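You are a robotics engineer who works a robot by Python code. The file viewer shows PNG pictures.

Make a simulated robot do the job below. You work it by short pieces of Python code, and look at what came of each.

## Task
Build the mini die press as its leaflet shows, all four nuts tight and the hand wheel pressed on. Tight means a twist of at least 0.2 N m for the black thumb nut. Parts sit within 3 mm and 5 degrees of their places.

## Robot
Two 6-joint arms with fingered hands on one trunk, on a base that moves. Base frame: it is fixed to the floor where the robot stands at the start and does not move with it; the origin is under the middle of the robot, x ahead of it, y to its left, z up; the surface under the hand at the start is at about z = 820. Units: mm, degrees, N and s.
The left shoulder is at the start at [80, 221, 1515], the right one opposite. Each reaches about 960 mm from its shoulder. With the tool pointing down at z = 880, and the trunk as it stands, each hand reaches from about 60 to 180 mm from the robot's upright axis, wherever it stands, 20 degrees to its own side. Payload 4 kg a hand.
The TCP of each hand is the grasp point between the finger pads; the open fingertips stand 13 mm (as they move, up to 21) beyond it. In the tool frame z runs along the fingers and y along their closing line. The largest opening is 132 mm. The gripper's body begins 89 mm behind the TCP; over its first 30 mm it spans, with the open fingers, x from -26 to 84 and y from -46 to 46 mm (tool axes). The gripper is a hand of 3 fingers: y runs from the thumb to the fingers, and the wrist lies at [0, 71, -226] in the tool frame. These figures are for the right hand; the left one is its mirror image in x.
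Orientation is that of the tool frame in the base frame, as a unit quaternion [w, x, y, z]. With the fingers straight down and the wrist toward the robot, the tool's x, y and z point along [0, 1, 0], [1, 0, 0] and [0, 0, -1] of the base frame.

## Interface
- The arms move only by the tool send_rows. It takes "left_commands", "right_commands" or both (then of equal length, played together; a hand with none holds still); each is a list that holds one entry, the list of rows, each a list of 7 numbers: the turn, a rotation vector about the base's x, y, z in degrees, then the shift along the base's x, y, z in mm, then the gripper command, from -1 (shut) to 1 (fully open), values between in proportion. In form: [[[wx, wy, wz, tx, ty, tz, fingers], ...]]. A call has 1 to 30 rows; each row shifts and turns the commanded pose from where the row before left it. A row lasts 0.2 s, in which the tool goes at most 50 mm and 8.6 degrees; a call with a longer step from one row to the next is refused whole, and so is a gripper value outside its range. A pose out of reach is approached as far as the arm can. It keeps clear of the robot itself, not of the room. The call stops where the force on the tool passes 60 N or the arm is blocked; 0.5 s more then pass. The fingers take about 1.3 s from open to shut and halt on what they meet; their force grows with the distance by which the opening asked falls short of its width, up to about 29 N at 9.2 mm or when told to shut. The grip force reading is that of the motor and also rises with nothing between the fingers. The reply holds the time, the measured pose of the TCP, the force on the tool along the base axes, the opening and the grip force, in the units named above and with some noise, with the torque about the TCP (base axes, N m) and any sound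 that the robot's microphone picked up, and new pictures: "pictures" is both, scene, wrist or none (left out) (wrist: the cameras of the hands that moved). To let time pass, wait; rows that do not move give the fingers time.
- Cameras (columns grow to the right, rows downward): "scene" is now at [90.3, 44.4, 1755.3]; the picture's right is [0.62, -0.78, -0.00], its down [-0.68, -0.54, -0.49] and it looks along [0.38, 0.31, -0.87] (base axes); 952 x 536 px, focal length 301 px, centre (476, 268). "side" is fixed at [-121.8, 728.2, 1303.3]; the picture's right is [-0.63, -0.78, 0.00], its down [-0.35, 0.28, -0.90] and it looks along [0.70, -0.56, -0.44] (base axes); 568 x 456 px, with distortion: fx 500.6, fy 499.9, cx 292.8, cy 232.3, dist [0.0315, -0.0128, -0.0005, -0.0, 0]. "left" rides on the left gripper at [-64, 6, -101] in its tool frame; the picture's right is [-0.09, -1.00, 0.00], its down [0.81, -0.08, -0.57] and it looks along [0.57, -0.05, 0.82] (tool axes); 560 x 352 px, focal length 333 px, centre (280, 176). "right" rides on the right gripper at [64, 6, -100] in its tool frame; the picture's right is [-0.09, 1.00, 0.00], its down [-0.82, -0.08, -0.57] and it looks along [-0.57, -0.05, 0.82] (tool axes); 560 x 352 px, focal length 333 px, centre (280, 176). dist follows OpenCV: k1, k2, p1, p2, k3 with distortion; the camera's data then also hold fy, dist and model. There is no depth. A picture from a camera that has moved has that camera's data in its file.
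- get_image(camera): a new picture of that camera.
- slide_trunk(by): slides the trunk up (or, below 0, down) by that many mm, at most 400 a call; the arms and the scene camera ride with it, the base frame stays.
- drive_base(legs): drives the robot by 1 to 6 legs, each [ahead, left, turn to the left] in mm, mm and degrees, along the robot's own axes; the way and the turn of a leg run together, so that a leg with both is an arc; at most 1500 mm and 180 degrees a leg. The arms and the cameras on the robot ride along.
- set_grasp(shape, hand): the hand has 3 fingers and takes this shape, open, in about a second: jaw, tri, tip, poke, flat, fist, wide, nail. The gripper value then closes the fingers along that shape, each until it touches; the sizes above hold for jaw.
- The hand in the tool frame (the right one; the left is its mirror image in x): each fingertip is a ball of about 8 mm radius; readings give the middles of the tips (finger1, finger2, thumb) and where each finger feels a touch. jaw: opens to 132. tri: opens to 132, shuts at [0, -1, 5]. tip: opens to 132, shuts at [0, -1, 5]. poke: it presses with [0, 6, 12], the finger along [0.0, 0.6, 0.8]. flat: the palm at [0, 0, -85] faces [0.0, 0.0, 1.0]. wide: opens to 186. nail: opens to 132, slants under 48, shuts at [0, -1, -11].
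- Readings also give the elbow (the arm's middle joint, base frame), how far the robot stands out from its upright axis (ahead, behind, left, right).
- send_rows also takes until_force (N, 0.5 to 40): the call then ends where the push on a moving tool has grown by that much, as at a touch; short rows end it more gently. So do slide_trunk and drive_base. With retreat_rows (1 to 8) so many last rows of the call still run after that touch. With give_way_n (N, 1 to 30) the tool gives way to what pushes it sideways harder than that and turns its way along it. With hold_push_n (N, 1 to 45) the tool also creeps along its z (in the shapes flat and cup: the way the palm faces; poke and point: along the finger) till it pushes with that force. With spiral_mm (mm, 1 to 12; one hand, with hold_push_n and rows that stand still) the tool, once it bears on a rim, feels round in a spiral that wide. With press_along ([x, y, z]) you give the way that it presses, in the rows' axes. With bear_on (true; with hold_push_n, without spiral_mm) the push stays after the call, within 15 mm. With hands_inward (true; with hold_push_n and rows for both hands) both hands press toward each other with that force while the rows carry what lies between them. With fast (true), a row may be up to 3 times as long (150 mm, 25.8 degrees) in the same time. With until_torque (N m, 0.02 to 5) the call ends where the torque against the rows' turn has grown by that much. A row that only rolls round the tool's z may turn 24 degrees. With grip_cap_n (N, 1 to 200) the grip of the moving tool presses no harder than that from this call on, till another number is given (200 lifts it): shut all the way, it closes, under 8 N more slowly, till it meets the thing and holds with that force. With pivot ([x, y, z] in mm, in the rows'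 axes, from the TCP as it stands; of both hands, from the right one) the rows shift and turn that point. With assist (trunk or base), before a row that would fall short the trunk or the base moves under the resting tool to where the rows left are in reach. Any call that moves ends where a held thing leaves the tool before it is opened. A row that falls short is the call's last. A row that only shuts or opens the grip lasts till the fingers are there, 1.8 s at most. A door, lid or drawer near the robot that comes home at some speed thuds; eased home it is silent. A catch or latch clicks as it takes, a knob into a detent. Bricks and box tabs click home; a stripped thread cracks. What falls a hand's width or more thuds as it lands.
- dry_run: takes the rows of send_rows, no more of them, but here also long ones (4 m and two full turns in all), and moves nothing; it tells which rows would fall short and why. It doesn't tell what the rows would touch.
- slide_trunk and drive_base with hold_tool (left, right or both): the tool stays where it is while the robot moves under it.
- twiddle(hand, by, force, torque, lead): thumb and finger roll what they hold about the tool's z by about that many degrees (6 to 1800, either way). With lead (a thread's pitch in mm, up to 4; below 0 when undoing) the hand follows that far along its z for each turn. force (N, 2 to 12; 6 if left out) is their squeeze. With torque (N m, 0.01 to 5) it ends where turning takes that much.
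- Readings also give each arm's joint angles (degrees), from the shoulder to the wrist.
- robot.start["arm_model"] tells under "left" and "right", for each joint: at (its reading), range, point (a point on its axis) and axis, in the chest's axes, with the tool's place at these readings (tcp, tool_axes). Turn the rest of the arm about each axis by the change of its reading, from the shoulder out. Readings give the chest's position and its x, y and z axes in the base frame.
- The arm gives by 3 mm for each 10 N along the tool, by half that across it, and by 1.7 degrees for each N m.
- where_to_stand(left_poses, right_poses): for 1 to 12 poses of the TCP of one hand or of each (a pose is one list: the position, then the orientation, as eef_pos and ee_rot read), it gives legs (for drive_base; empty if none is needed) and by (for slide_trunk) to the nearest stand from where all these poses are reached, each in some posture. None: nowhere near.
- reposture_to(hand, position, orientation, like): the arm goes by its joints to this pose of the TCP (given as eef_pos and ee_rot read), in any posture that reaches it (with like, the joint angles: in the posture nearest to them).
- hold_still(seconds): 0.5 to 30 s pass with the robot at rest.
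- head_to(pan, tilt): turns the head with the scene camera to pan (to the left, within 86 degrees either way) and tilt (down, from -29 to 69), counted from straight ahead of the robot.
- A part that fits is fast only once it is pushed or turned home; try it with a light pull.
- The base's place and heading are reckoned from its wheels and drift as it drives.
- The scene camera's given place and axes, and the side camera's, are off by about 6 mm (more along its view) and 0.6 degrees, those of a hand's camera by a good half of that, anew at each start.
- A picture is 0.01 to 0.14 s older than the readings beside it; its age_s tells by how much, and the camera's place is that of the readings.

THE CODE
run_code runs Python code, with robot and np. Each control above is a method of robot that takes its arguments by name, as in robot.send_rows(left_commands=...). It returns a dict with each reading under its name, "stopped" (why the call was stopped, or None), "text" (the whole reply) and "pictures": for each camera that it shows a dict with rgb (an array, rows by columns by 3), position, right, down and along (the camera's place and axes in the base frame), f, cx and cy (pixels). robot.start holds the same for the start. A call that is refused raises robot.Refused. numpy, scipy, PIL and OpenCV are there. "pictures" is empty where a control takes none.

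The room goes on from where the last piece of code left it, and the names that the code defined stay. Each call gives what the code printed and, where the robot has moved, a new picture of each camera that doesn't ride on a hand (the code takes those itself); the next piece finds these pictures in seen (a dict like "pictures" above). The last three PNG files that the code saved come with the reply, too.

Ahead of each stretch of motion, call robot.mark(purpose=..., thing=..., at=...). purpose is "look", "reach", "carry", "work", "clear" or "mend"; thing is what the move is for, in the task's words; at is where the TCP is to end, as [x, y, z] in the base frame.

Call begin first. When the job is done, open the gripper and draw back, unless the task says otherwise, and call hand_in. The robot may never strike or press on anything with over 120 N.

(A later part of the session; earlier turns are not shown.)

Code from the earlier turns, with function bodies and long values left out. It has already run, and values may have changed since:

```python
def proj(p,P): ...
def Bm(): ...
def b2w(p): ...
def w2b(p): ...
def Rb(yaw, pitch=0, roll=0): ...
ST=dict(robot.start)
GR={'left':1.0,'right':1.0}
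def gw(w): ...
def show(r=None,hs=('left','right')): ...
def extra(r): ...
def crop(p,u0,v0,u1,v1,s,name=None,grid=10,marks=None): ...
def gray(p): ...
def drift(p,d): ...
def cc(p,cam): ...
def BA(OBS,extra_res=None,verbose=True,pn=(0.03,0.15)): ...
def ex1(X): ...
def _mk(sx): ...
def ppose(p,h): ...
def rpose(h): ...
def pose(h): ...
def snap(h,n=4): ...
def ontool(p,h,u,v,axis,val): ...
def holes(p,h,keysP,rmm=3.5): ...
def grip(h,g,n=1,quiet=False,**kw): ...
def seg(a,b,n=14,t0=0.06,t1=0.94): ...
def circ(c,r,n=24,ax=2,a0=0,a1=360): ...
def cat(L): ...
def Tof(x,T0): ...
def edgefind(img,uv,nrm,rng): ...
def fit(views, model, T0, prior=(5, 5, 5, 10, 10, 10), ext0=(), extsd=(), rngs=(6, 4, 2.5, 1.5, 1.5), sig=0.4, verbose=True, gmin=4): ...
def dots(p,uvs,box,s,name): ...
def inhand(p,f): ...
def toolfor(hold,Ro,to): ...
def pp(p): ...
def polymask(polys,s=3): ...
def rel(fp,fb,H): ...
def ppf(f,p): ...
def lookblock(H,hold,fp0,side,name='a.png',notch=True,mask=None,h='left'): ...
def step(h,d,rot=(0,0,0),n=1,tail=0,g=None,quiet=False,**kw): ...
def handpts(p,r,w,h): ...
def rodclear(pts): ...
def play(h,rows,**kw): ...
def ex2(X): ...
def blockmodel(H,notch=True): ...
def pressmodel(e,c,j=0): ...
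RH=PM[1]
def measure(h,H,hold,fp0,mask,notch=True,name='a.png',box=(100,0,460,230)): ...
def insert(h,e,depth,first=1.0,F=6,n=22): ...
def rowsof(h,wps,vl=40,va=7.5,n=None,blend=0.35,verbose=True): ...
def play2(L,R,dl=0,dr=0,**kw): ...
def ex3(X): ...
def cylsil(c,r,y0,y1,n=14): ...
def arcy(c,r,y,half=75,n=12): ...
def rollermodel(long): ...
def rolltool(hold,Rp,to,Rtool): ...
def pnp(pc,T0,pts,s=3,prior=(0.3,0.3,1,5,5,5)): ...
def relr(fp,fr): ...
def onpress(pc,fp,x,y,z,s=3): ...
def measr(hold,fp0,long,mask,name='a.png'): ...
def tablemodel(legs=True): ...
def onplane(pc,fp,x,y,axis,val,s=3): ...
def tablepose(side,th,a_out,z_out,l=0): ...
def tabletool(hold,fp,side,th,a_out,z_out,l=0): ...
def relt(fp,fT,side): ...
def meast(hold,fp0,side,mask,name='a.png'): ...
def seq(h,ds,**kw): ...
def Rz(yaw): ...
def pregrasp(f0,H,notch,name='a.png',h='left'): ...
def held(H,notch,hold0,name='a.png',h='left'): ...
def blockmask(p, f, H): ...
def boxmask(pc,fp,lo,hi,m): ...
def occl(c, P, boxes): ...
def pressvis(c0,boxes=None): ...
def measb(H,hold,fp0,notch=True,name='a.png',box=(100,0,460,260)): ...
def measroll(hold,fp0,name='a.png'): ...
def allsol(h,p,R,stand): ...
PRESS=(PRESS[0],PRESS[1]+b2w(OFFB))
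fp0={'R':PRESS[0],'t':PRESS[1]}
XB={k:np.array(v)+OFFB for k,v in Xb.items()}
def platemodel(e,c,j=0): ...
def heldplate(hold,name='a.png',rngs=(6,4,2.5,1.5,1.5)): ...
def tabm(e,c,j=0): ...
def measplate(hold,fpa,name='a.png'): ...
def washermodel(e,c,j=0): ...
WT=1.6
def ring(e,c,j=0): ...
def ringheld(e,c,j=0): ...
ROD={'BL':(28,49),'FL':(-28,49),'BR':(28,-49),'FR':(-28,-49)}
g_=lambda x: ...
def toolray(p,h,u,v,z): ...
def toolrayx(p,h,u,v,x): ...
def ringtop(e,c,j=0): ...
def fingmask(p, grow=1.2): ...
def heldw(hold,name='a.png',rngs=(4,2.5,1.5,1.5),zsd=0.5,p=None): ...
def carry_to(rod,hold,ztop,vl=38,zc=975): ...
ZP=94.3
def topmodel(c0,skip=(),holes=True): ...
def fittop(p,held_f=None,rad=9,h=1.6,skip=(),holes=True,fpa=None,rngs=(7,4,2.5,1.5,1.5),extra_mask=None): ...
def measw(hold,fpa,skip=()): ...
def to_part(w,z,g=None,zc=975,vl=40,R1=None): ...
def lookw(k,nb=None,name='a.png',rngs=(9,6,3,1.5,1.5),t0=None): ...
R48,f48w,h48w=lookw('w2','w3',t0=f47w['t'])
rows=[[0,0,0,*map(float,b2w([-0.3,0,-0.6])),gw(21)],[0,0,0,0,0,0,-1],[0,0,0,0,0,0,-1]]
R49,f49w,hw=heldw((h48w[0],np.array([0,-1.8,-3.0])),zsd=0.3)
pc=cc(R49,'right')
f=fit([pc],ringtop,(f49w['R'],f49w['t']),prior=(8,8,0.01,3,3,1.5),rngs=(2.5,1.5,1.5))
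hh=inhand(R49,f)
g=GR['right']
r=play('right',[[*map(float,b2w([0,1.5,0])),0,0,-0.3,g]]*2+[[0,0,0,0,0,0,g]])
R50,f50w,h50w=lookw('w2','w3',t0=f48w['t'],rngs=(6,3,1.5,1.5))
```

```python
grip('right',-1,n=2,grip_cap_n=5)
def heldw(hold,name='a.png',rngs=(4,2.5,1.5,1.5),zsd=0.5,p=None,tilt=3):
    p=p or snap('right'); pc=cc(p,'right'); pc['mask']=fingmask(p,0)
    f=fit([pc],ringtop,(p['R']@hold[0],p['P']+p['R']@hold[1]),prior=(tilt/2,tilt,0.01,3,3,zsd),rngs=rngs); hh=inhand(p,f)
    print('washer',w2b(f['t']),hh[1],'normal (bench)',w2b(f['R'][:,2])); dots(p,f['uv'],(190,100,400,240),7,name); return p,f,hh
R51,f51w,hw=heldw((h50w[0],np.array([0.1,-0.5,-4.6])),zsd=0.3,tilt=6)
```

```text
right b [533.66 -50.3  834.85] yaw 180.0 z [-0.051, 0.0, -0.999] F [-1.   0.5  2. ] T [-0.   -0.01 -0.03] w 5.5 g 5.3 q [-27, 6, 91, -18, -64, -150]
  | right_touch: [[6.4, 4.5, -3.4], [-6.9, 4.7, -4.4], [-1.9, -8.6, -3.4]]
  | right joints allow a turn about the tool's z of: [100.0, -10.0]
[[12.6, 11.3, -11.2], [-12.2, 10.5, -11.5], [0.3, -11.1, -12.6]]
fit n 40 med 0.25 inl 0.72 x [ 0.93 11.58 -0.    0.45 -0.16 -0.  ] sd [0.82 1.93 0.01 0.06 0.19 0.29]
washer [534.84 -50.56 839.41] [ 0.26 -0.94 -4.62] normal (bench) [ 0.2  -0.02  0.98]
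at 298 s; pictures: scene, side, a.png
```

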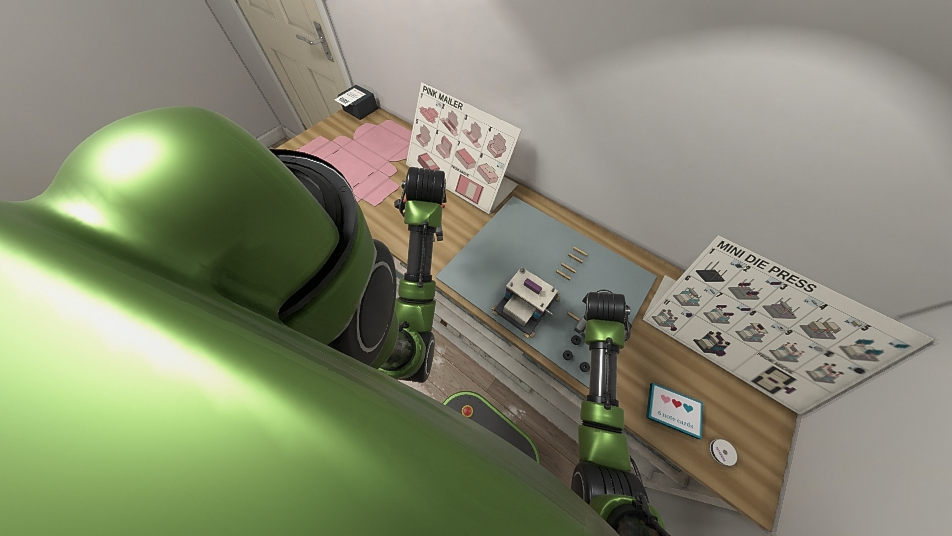

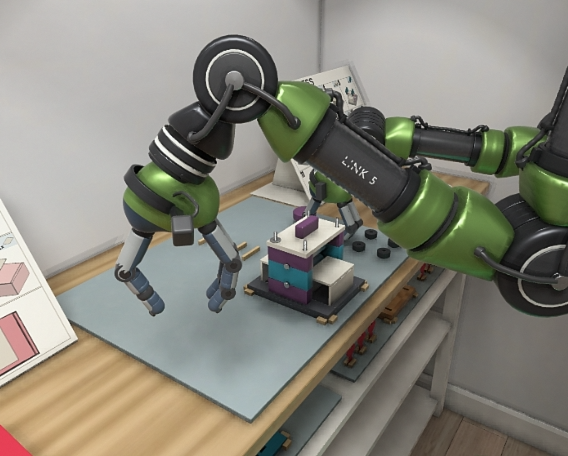

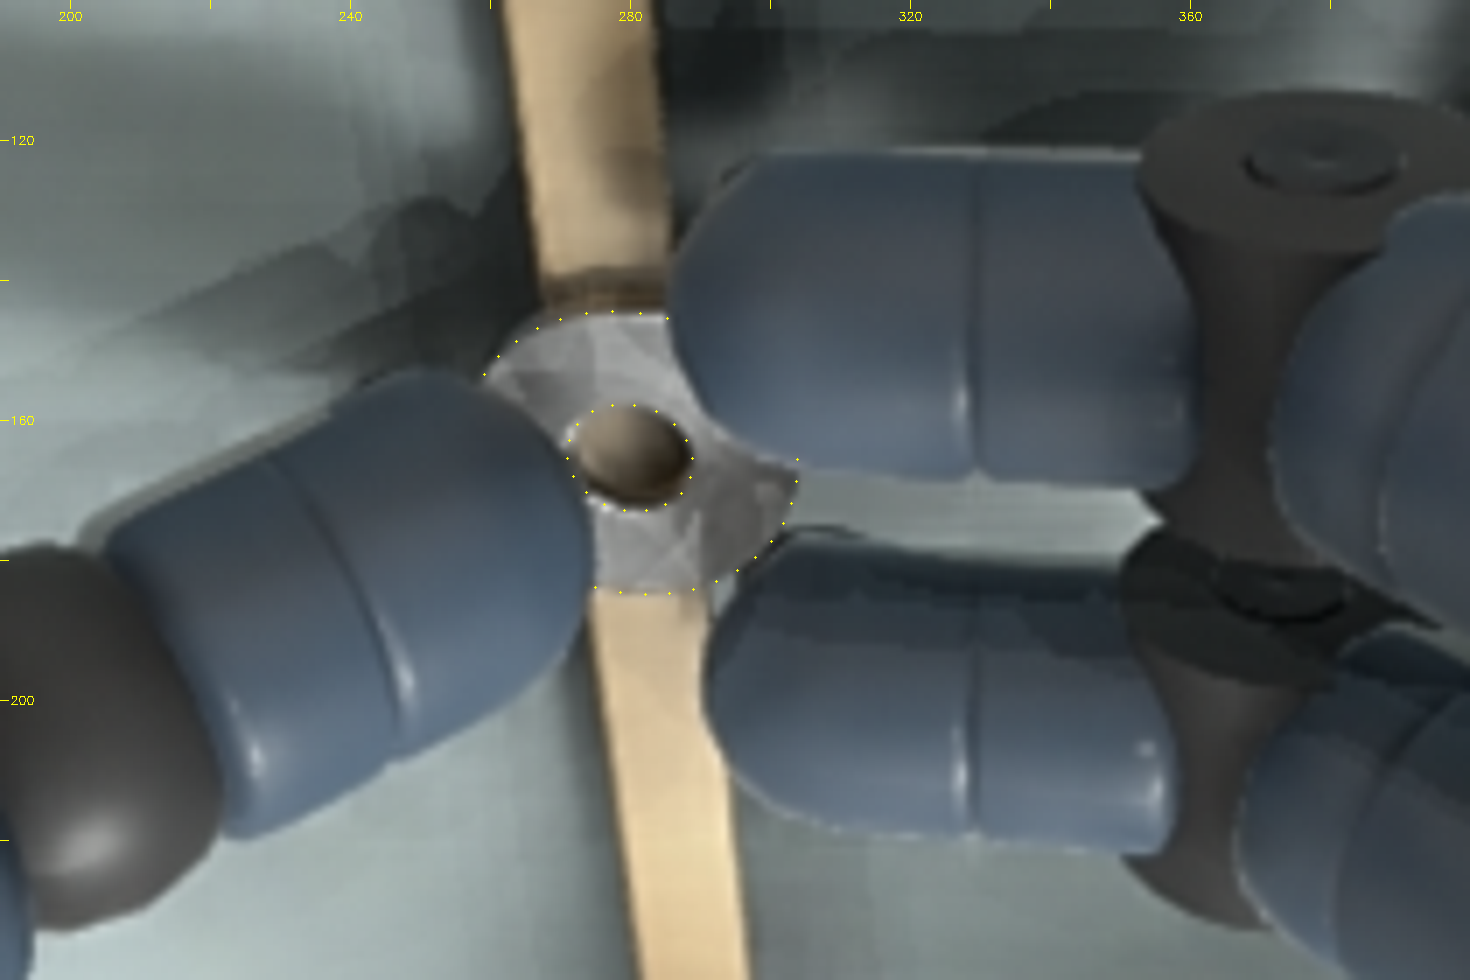

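```python
robot.mark(purpose='carry',thing='second washer',at=pp([-28,49,101]).tolist())
r=seq('right',[(0,0,1.5),(0,0,1.5),(0,0,2),(0,0,3),(0,0,0)]); print(ST['right_fingertips'])
R52,f52w,hw=heldw(hw,zsd=0.8,tilt=6)
```

```text
right b [532.83 -50.66 840.13] yaw 180.0 z [-0.051, 0.002, -0.999] F [-0.06  0.85  0.4 ] T [ 0.01 -0.01  0.02] w 3.3 g 3.7 q [-27, 6, 92, -17, -65, -150]
  | right_touch: [[7.3, 4.2, -5.9], [-7.3, 5.0, -6.5], [-0.8, -6.6, -2.7]]
  | right joints allow a turn about the tool's z of: [90.0, -10.0]
[[12.0, 9.4, -10.8], [-12.9, 8.5, -10.9], [0.0, -10.2, -13.0]]
fit n 39 med 0.36 inl 0.72 x [-3.12  3.03  0.   -0.75 -0.13  0.12] sd [0.83 2.   0.01 0.17 0.45 0.71]
washer [533.3  -51.06 844.97] [ 0.39 -0.22 -4.85] normal (bench) [0.25 0.04 0.97]
at 299 s; pictures: scene, side, a.png
```

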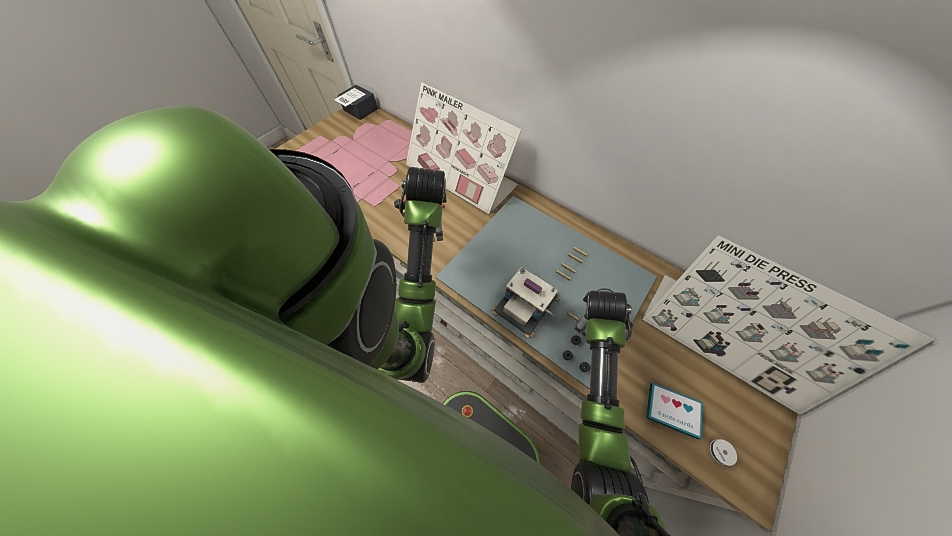

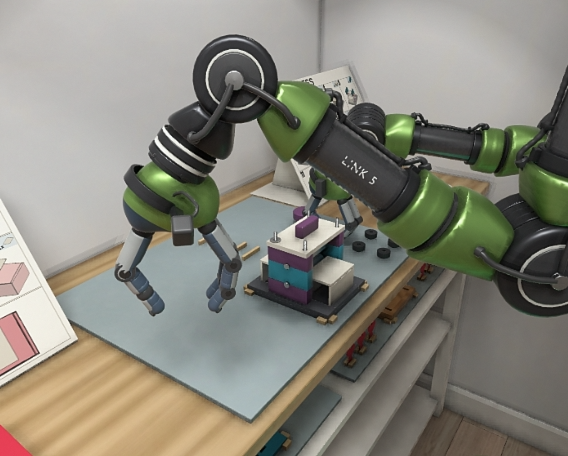

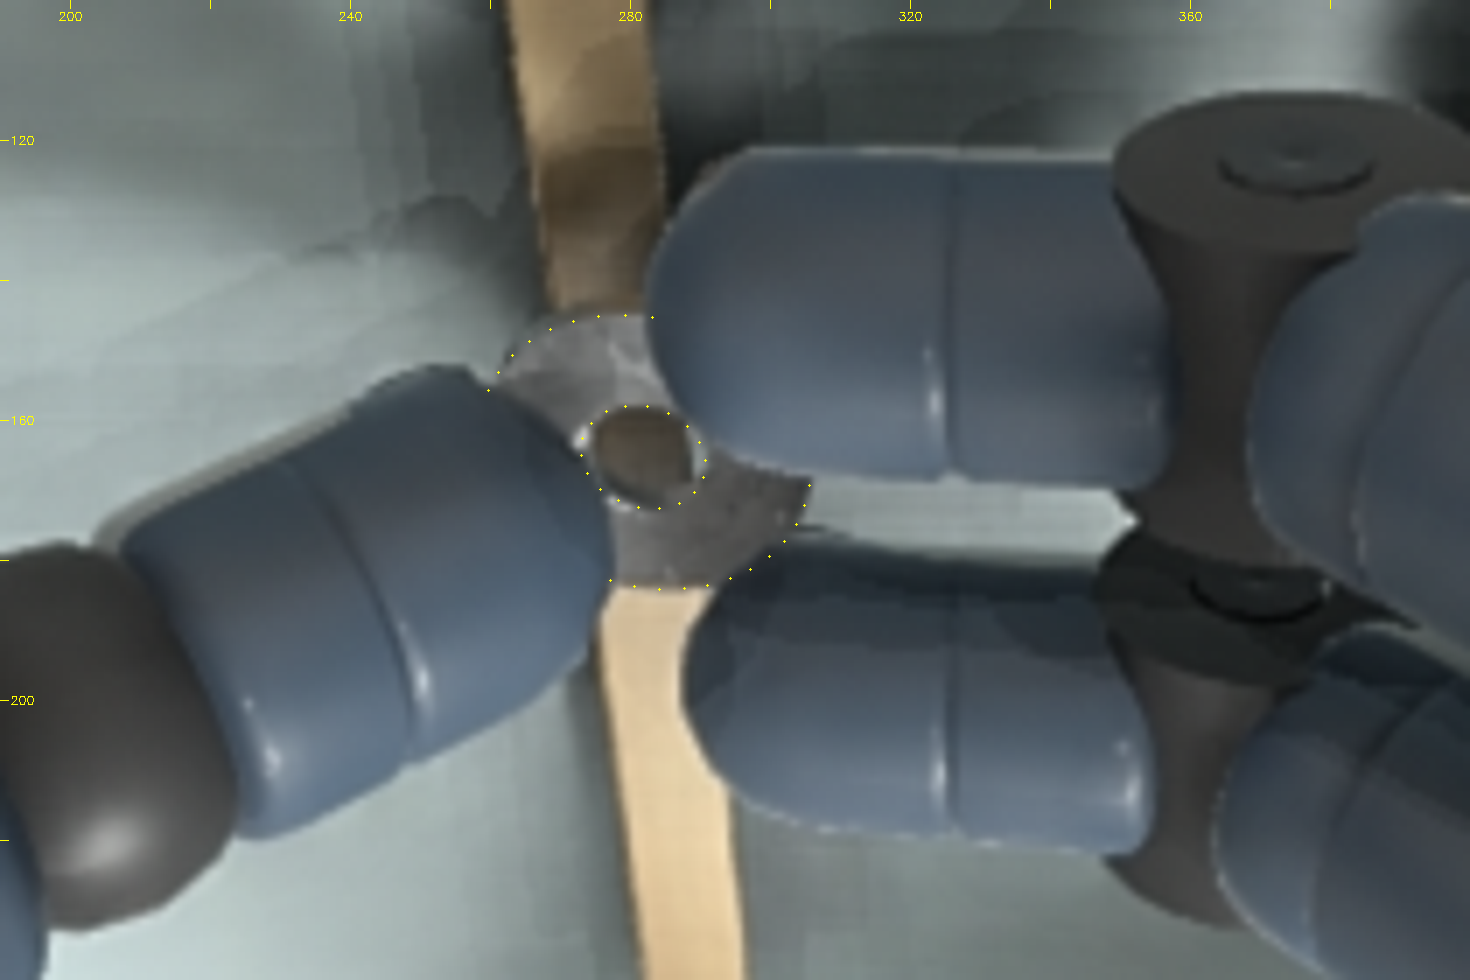

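```python
import inspect
Pt,Rt=toolfor(hw,PRESS[0],pp([*ROD['FL'],RH+WT+7])); print(w2b(Pt),(Bm().T@Rt).round(3))
robot.mark(purpose='carry',thing='second washer onto the front-left rod',at=[float(x) for x in Pt])
carry_to('FL',hw,RH+WT+7)
p,fp,f,t=measw(hw,fp0,skip=('BL',))
```

```text
[455.17 169.57 956.07] [[-0.   -0.98  0.2 ]
 [-1.    0.01  0.04]
 [-0.04 -0.2  -0.98]]
right 11 min margin 21 q [ -59.   16.   95.  -42.  -80. -124.]
[[533.0, -51.0, 840.0], [533.0, -50.0, 855.0], [527.0, -35.0, 885.0], [521.0, -17.0, 913.0], [515.0, 1.0, 942.0], [507.0, 22.0, 963.0], [498.0, 49.0, 973.0], [487.0, 80.0, 975.0], [475.0, 112.0, 975.0], [464.0, 145.0, 975.0], [457.0, 164.0, 964.0], [455.0, 170.0, 956.0]]
right b [454.2  169.39 955.01] yaw 179.7 z [0.201, 0.037, -0.979] F [-0.93  0.38 -0.8 ] T [ 0.01 -0.02  0.  ] w 2.6 g 4.9 q [-59, 15, 95, -42, -80, -124]
  | right_touch: [[7.7, 5.6, -6.2], [-6.8, 4.9, -6.5], [0.1, -6.8, -1.9]]
  | right joints allow a turn about the tool's z of: [60.0, -40.0]
fit n 38 med 0.38 inl 0.74 x [-0.6  -0.41  0.   -0.12 -0.22 -0.01] sd [0.91 1.7  0.01 0.08 0.11 0.1 ]
washer [453.32 168.6  959.78] [ 0.6  -0.1  -4.87] normal (bench) [-0.01  0.01  1.  ]
fit n 71 med 0.16 inl 0.86 x [-0.45 -0.05 -0.24 -1.41 -1.23 -0.19] sd [0.13 0.17 0.14 0.32 0.27 0.21]
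press [480.99 118.77 841.81]
washer top in press [-27.77  48.79 118.38]
at 302 s; pictures: scene, side, a.png
```

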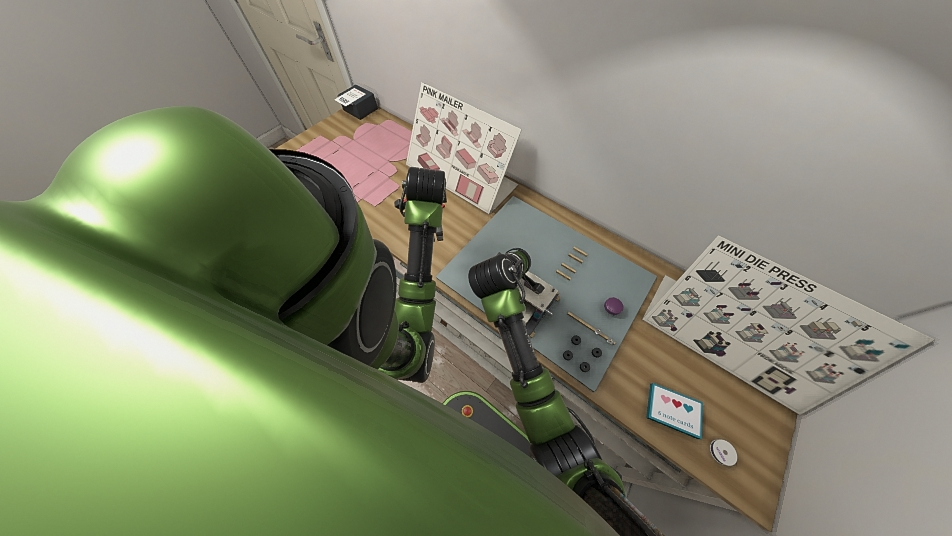

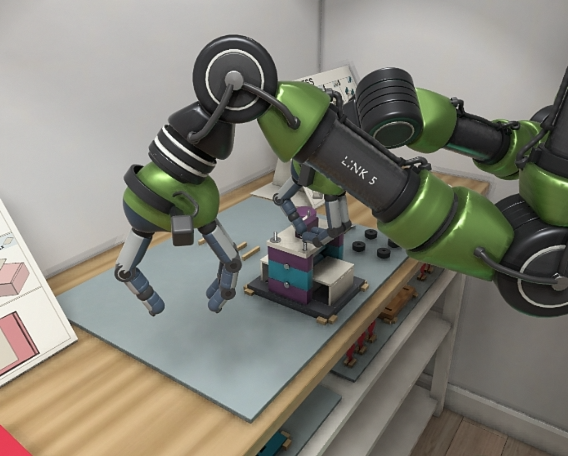

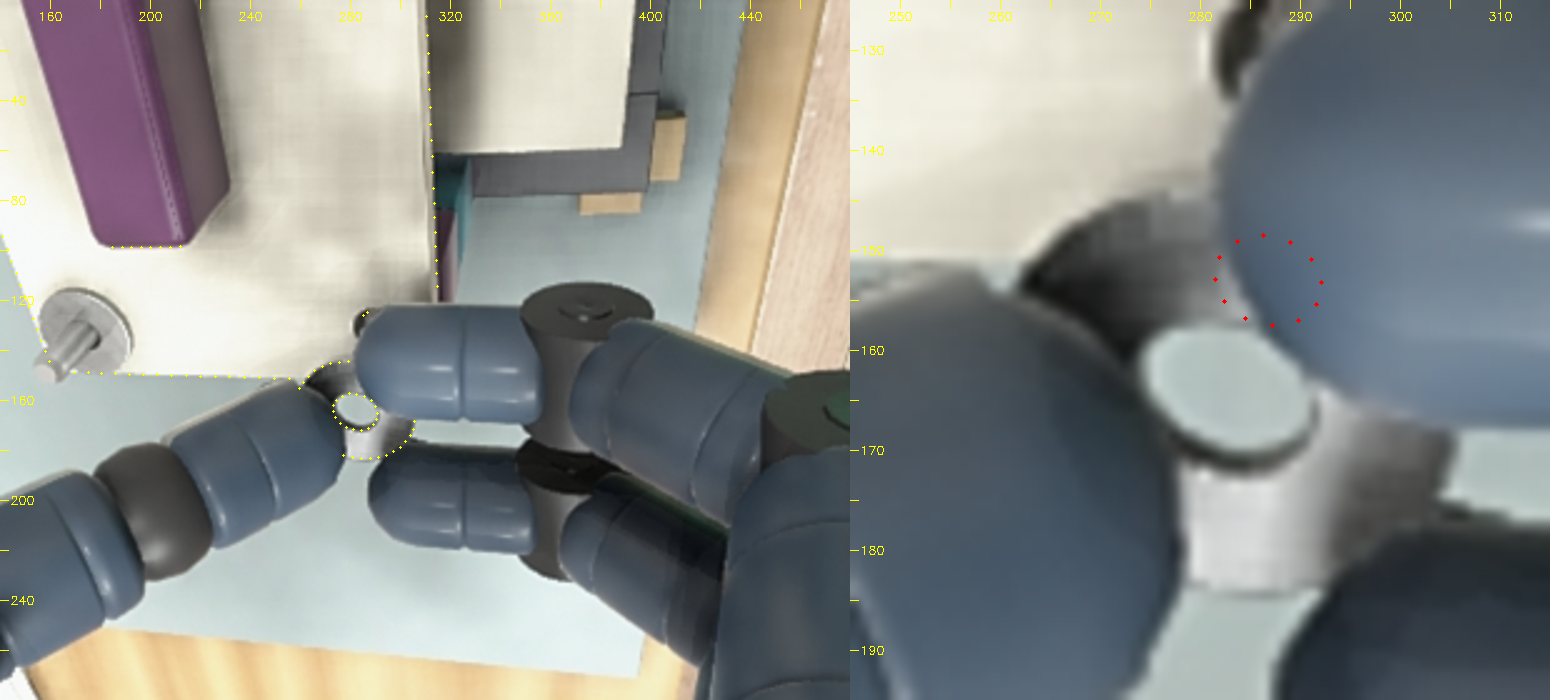

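```python
pc=cc(p,'right')
crop(p,140,105,210,165,12,'a.png',grid=5,marks=[proj(pc,circ([*ROD['BL'],RH],2.1,24)[0]@fp['R'].T+fp['t']),proj(pc,circ([*ROD['BL'],RH-1],3,24)[0]@fp['R'].T+fp['t']),proj(pc,circ([*ROD['BL'],ZP+WT],8.92,40)[0]@fp['R'].T+fp['t'])]);
```

```text
at 302 s; pictures: a.png
```

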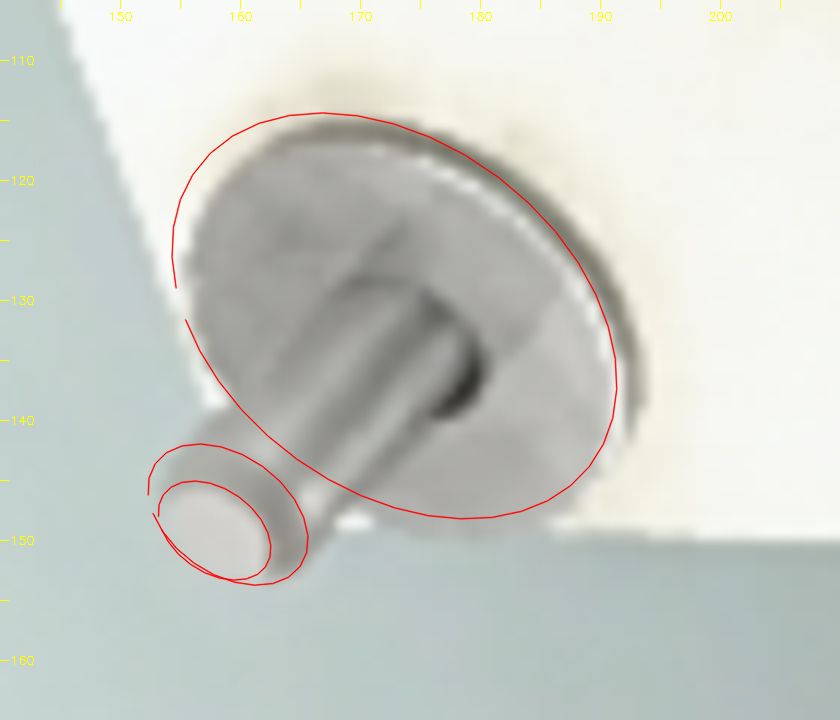

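```python
seq('right',[[-0.1,0.1,-1.6],[0,0,-1.6],[0,0,-1.3]],until_force=2.5)
hw=inhand(p,f)
p,fp,f,t=measw(hw,fp,skip=('BL',))
```

```text
right b [455.14 170.05 951.44] yaw 179.7 z [0.202, 0.04, -0.979] F [0.54 0.05 0.2 ] T [ 0.   -0.03  0.01] w 2.6 g 4.8 q [-59, 15, 95, -42, -79, -124]
  | right_touch: [[7.3, 4.2, -6.2], [-7.2, 4.7, -5.9], [-1.1, -7.1, -1.5]]
  | right joints allow a turn about the tool's z of: [60.0, -40.0]
fit n 39 med 0.35 inl 0.77 x [ 0.85  4.68 -0.   -0.24  0.06 -0.01] sd [0.88 2.58 0.01 0.09 0.1  0.1 ]
washer [454.02 169.31 956.19] [ 0.55  0.14 -4.91] normal (bench) [ 0.08 -0.01  1.  ]
fit n 66 med 0.2 inl 0.91 x [-0.01 -0.05 -0.04  0.67  0.51  0.53] sd [0.1  0.18 0.14 0.34 0.22 0.21]
press [481.66 119.28 842.34]
washer top in press [-27.67  48.99 114.3 ]
at 303 s; pictures: scene, side, a.png
```

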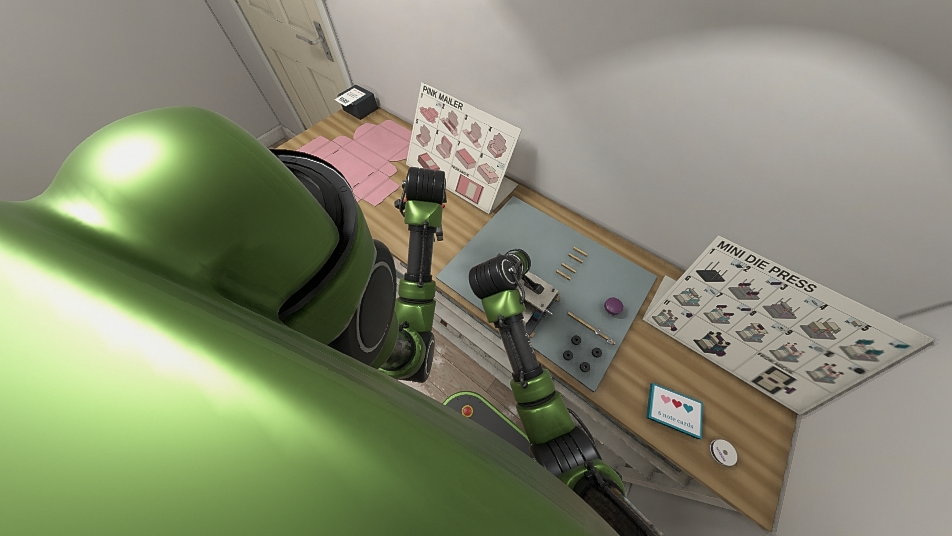

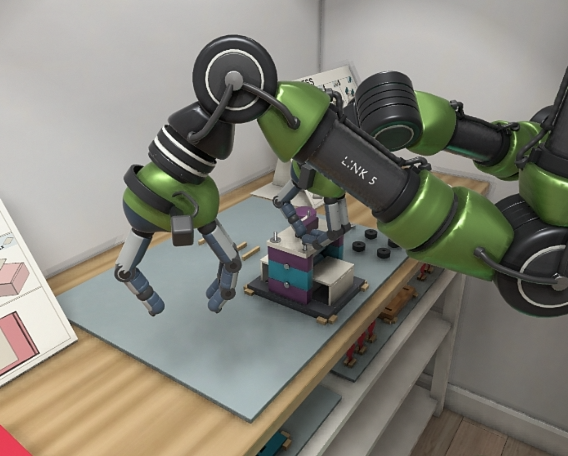

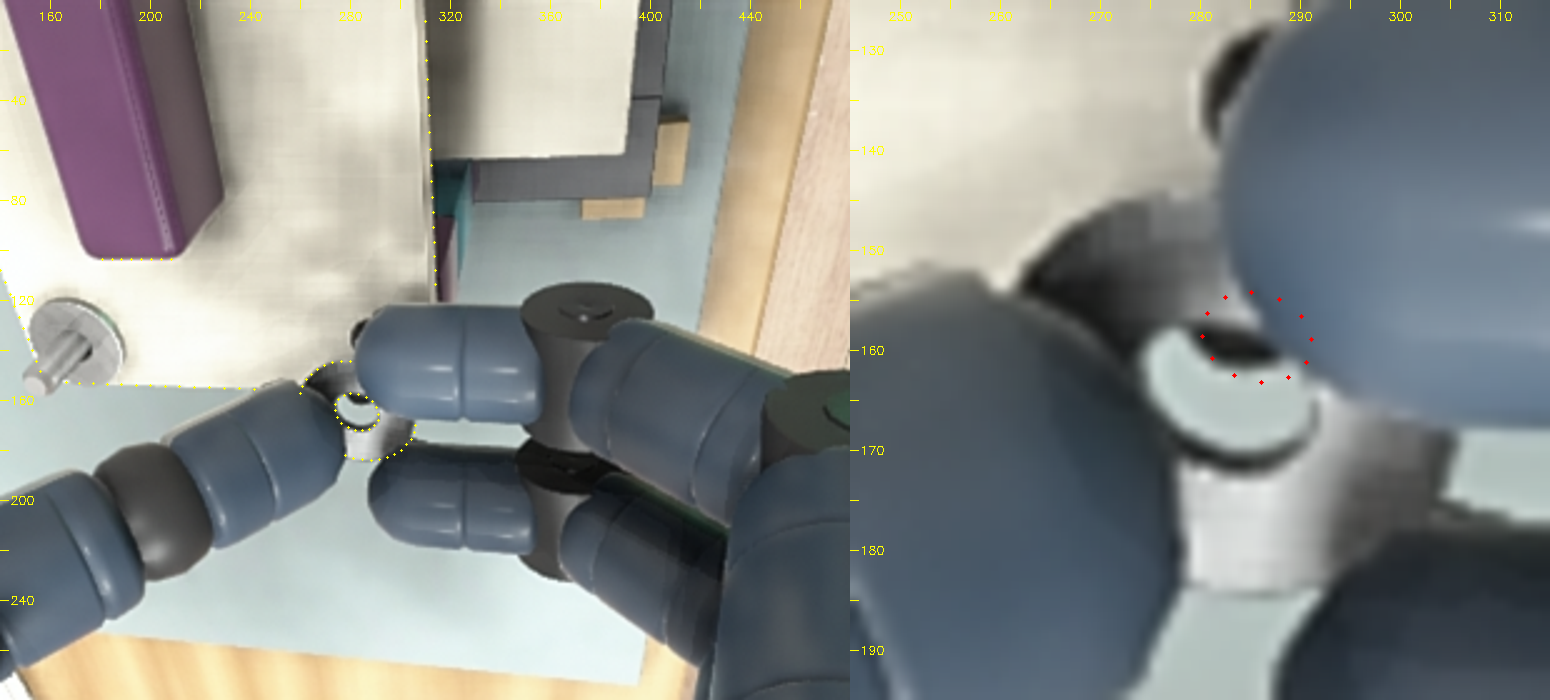

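```python
seq('right',[[-0.15,0,-1.2],[-0.1,0,-1.2]]+[[0,0,-1.2]]*5,until_force=2.5)
hw=inhand(p,f)
p,fp,f,t=measw(hw,fp,skip=('BL',))
```

```text
STOPPED: stopped in row 6 (right hand): the force on the tool changed by as much as was asked; the commanded pose now lies on the row's line, as far along as the tool got
right b [454.9  169.48 949.18] yaw 179.6 z [0.2, 0.038, -0.979] F [ 0.6  -0.07 -0.5 ] T [ 0.02  0.   -0.01] w 2.6 g 4.9 q [-59, 15, 94, -42, -79, -124]
  | right_touch: [[7.7, 4.7, -6.3], [-6.7, 4.9, -6.8], [-0.3, -7.2, -1.3]]
  | right joints allow a turn about the tool's z of: [60.0, -40.0]
  | stopped in row 6 (right hand): the force on the tool changed by as much as was asked; the commanded pose now lies on the row's line, as far along as the tool got
fit n 39 med 0.62 inl 0.51 x [-0.47  2.27 -0.    0.42  0.29 -0.02] sd [0.9  2.54 0.01 0.11 0.11 0.1 ]
washer [454.2  169.04 953.88] [ 0.26 -0.26 -4.77] normal (bench) [0.12 0.   0.99]
fit n 67 med 0.19 inl 0.9 x [ 0.03 -0.03 -0.17  0.31 -0.53  1.23] sd [0.1  0.15 0.13 0.3  0.2  0.18]
press [481.97 118.75 843.58]
washer top in press [-27.89  49.25 110.74]
at 304 s; pictures: scene, side, a.png
```

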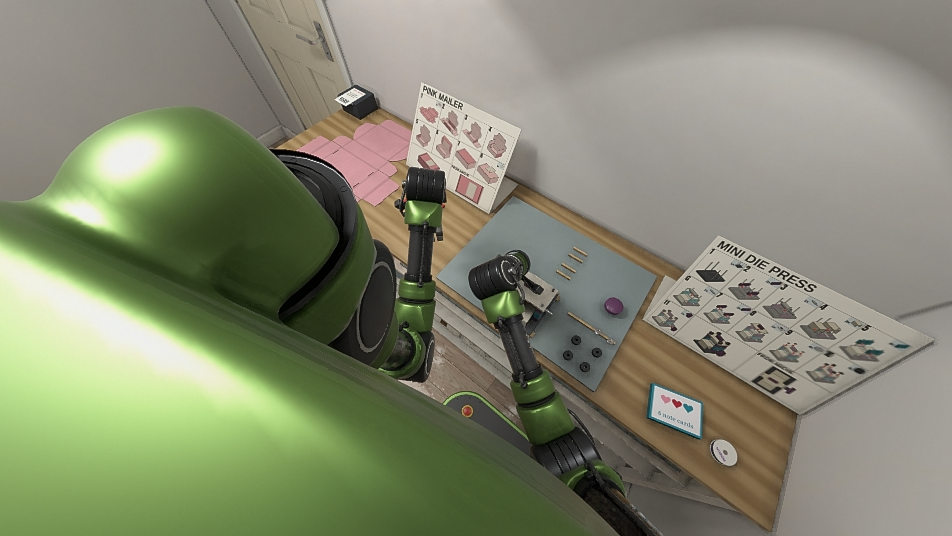

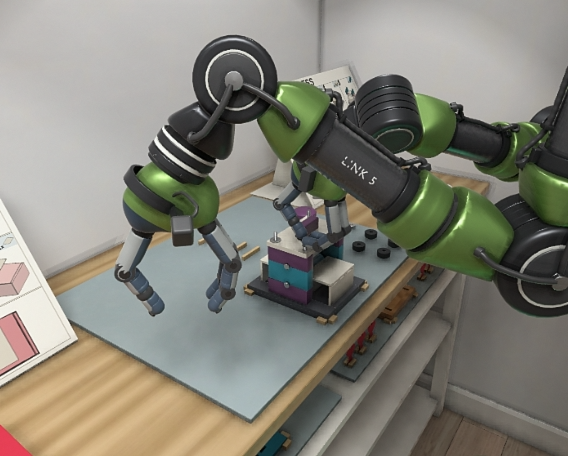

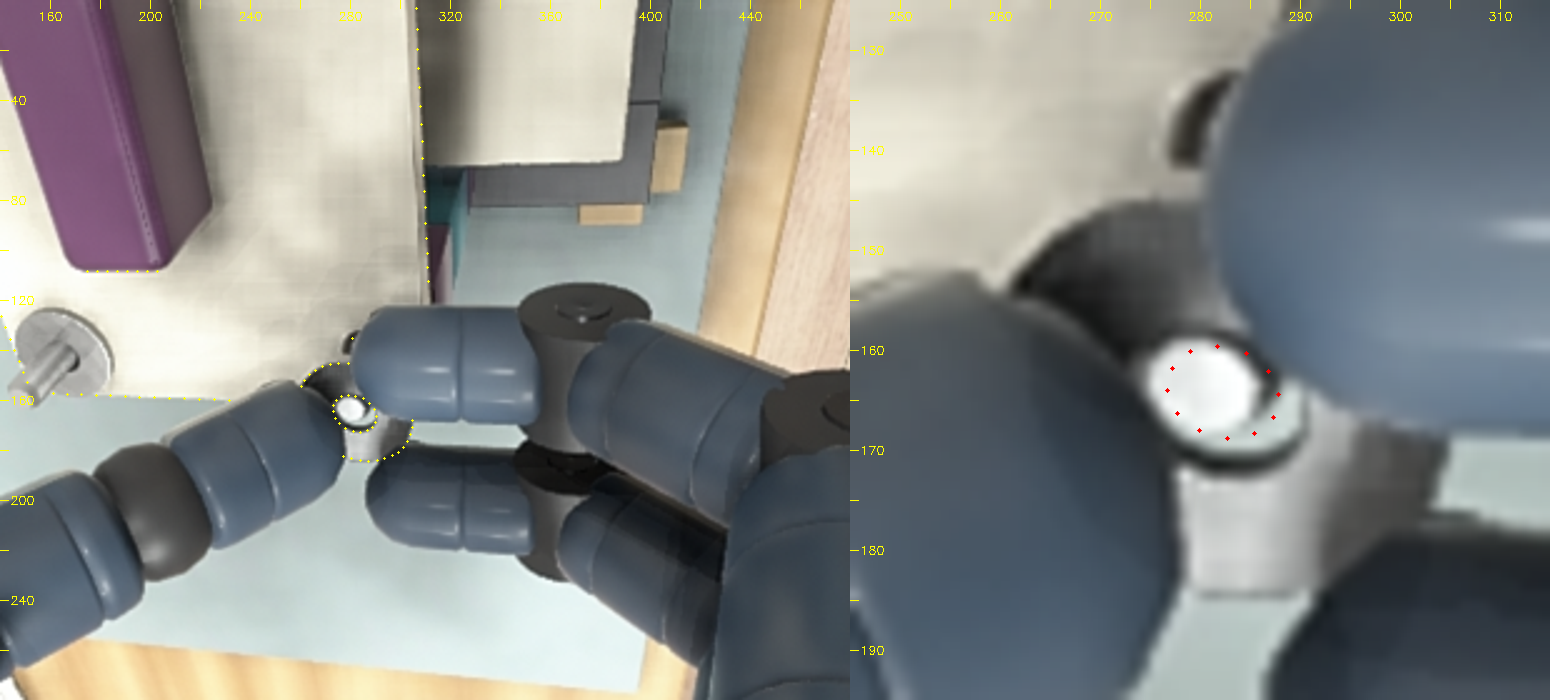

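```python
seq('right',[[0.5,-0.1,-0.5]]+[[0,0,-0.9]]*5,until_force=2.5)
hw=inhand(p,f)
p,fp,f,t=measw(hw,fp,skip=('BL',))
```

```text
right b [455.09 169.92 944.41] yaw 179.7 z [0.203, 0.039, -0.978] F [-0.38  0.84  0.2 ] T [0.01 0.01 0.01] w 2.4 g 4.9 q [-59, 15, 94, -42, -78, -123]
  | right_touch: [[7.0, 5.6, -6.8], [-6.4, 4.7, -6.0], [0.0, -7.7, -2.5]]
  | right joints allow a turn about the tool's z of: [60.0, -40.0]
fit n 39 med 0.38 inl 0.72 x [ 0.53 -0.38  0.    0.03 -0.   -0.02] sd [0.95 2.17 0.01 0.1  0.11 0.1 ]
washer [454.41 169.46 949.09] [ 0.26 -0.29 -4.74] normal (bench) [ 0.11 -0.01  0.99]
fit n 64 med 0.18 inl 0.89 x [ 0.01 -0.01  0.03 -0.65  0.57 -1.08] sd [0.1  0.15 0.14 0.29 0.21 0.18]
press [481.32 119.32 842.49]
washer top in press [-26.99  49.17 107.03]
at 306 s; pictures: scene, side, a.png
```

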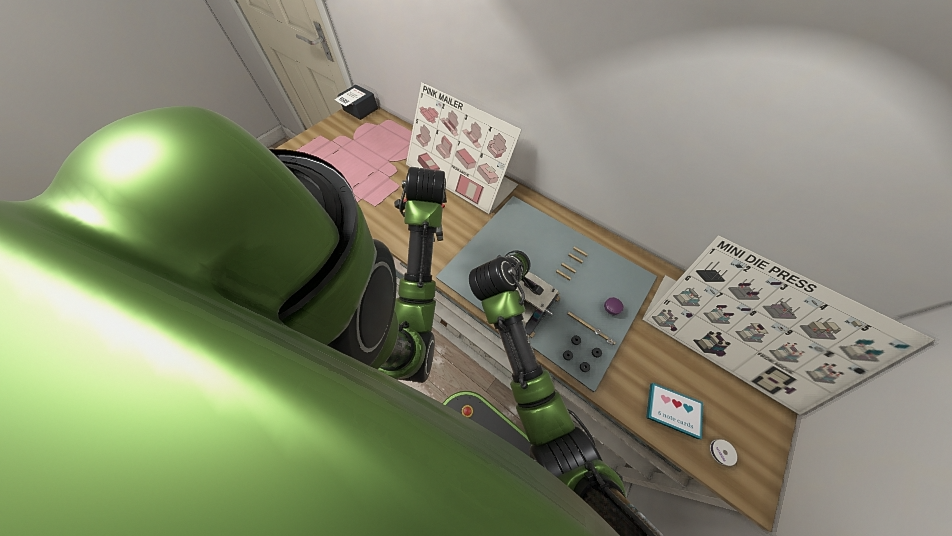

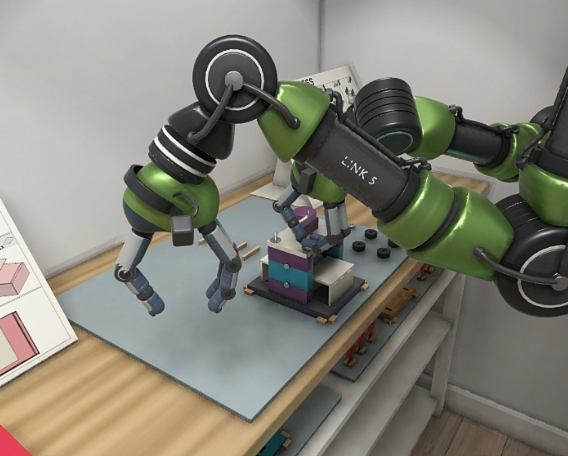

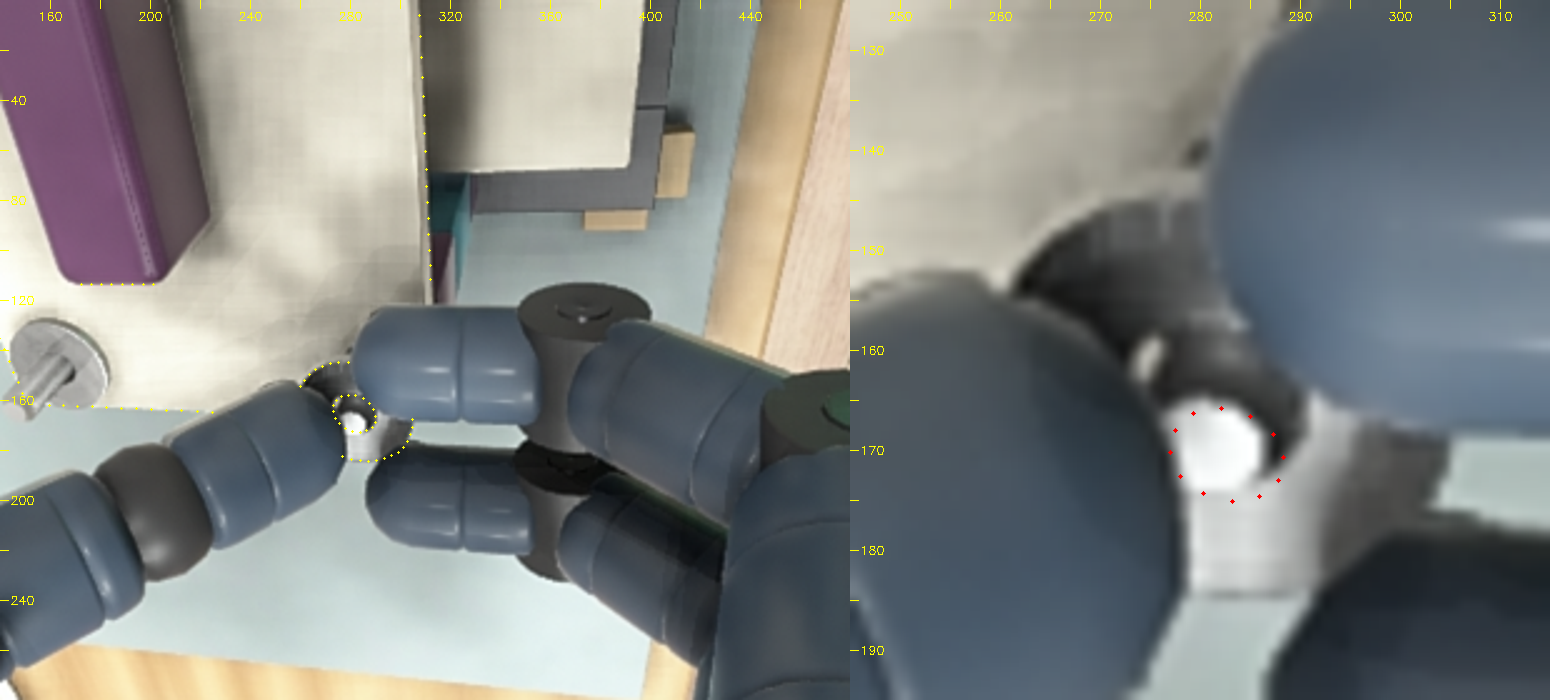

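```python
robot.mark(purpose='clear',thing='second washer',at=[float(x) for x in pose('right')[0]])
grip('right',gw(26))
p=snap('right'); crop(p,140,60,420,240,5,'a.png');
```

```text
right b [455.31 170.27 944.61] yaw 179.7 z [0.203, 0.039, -0.978] F [ 0.55  0.46 -0.8 ] T [0.01 0.02 0.03] w 24.6 g 0.1 q [-59, 15, 94, -42, -78, -123]
  | right joints allow a turn about the tool's z of: [60.0, -40.0]
[[12.0, 20.7, -9.5], [-12.1, 21.1, -9.9], [-0.3, -21.7, -12.4]]
at 307 s; pictures: scene, side, a.png
```

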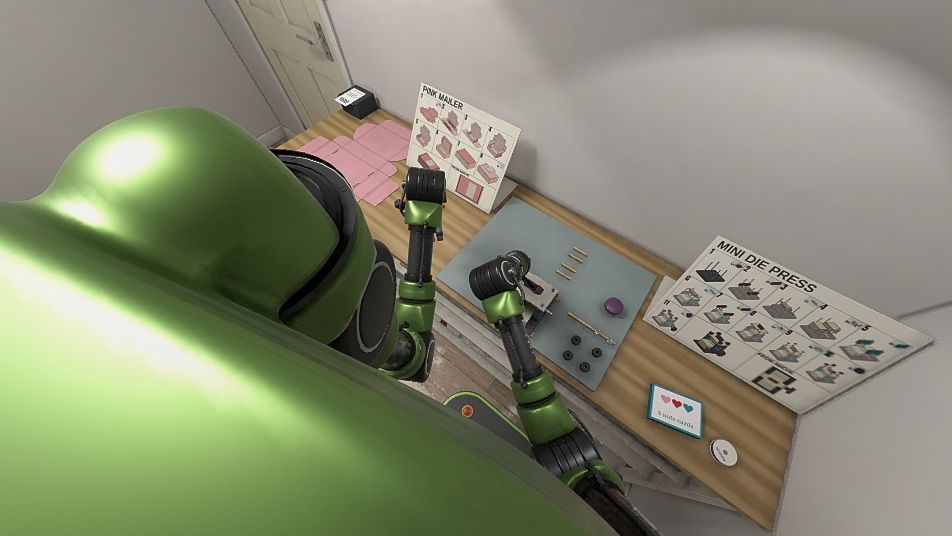

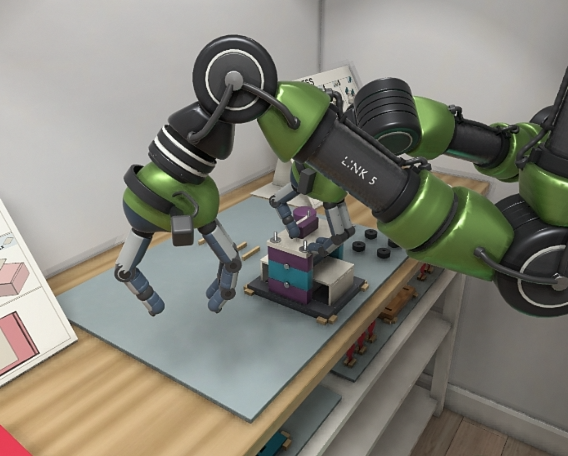

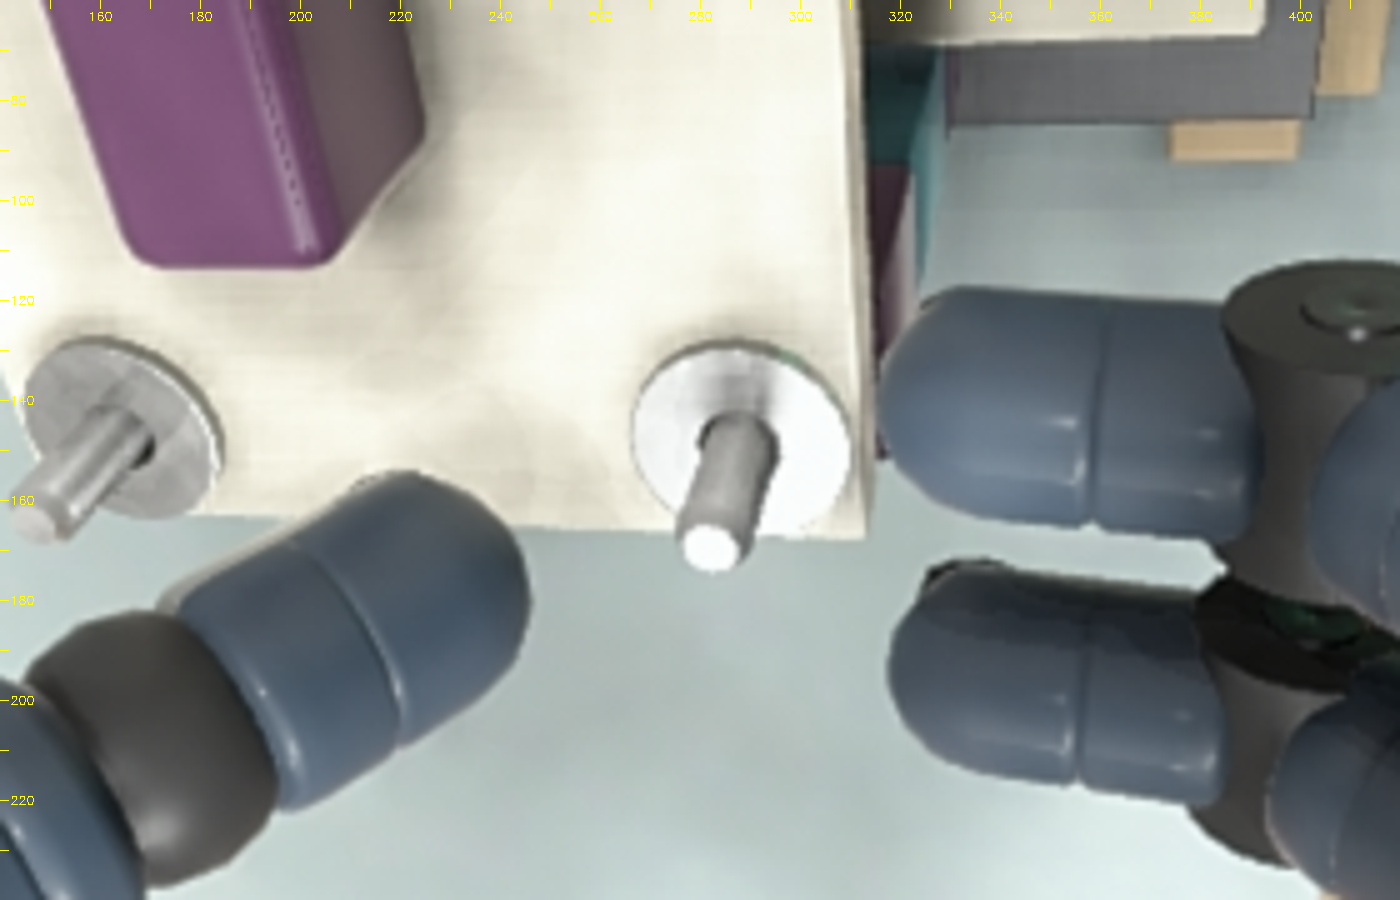

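```python
w=XB['w3']+[-1,0,0]
robot.mark(purpose='reach',thing='third washer',at=[float(x) for x in b2w([w[0],w[1],833])])
to_part(w,846,R1=Rb(180,-3))
p,f,hh=lookw('w3','w4')
```

```text
right 12 min margin 15 q [ -22.    4.   95.  -14.  -65. -156.]
[[455.0, 170.0, 945.0], [455.0, 170.0, 960.0], [461.0, 151.0, 975.0], [471.0, 117.0, 974.0], [481.0, 84.0, 974.0], [491.0, 51.0, 972.0], [500.0, 20.0, 963.0], [509.0, -8.0, 947.0], [517.0, -34.0, 925.0], [524.0, -59.0, 903.0], [532.0, -85.0, 880.0], [533.0, -90.0, 856.0], [533.0, -90.0, 846.0]]
right b [534.58 -89.58 846.32] yaw 179.9 z [-0.051, -0.003, -0.999] F [-0.45  0.24 -0.3 ] T [0.02 0.05 0.  ] w 24.9 g 0.0 q [-22, 4, 95, -15, -65, -156]
  | right joints allow a turn about the tool's z of: [90.0, -10.0]
fit n 58 med 0.11 inl 1.0 x [ 0.06  0.02  0.    0.98  0.44 -1.35] sd [0.22 0.2  0.01 0.04 0.26 0.46]
w3 [535.47 -89.65 836.98] in hand [ 0.05 -1.37  9.28]
w4 [ 531.6  -129.68  836.15] diff [ -3.87 -40.02  -0.83] [ -3.92 -40.38  -0.01]
at 310 s; pictures: scene, side, a.png
```

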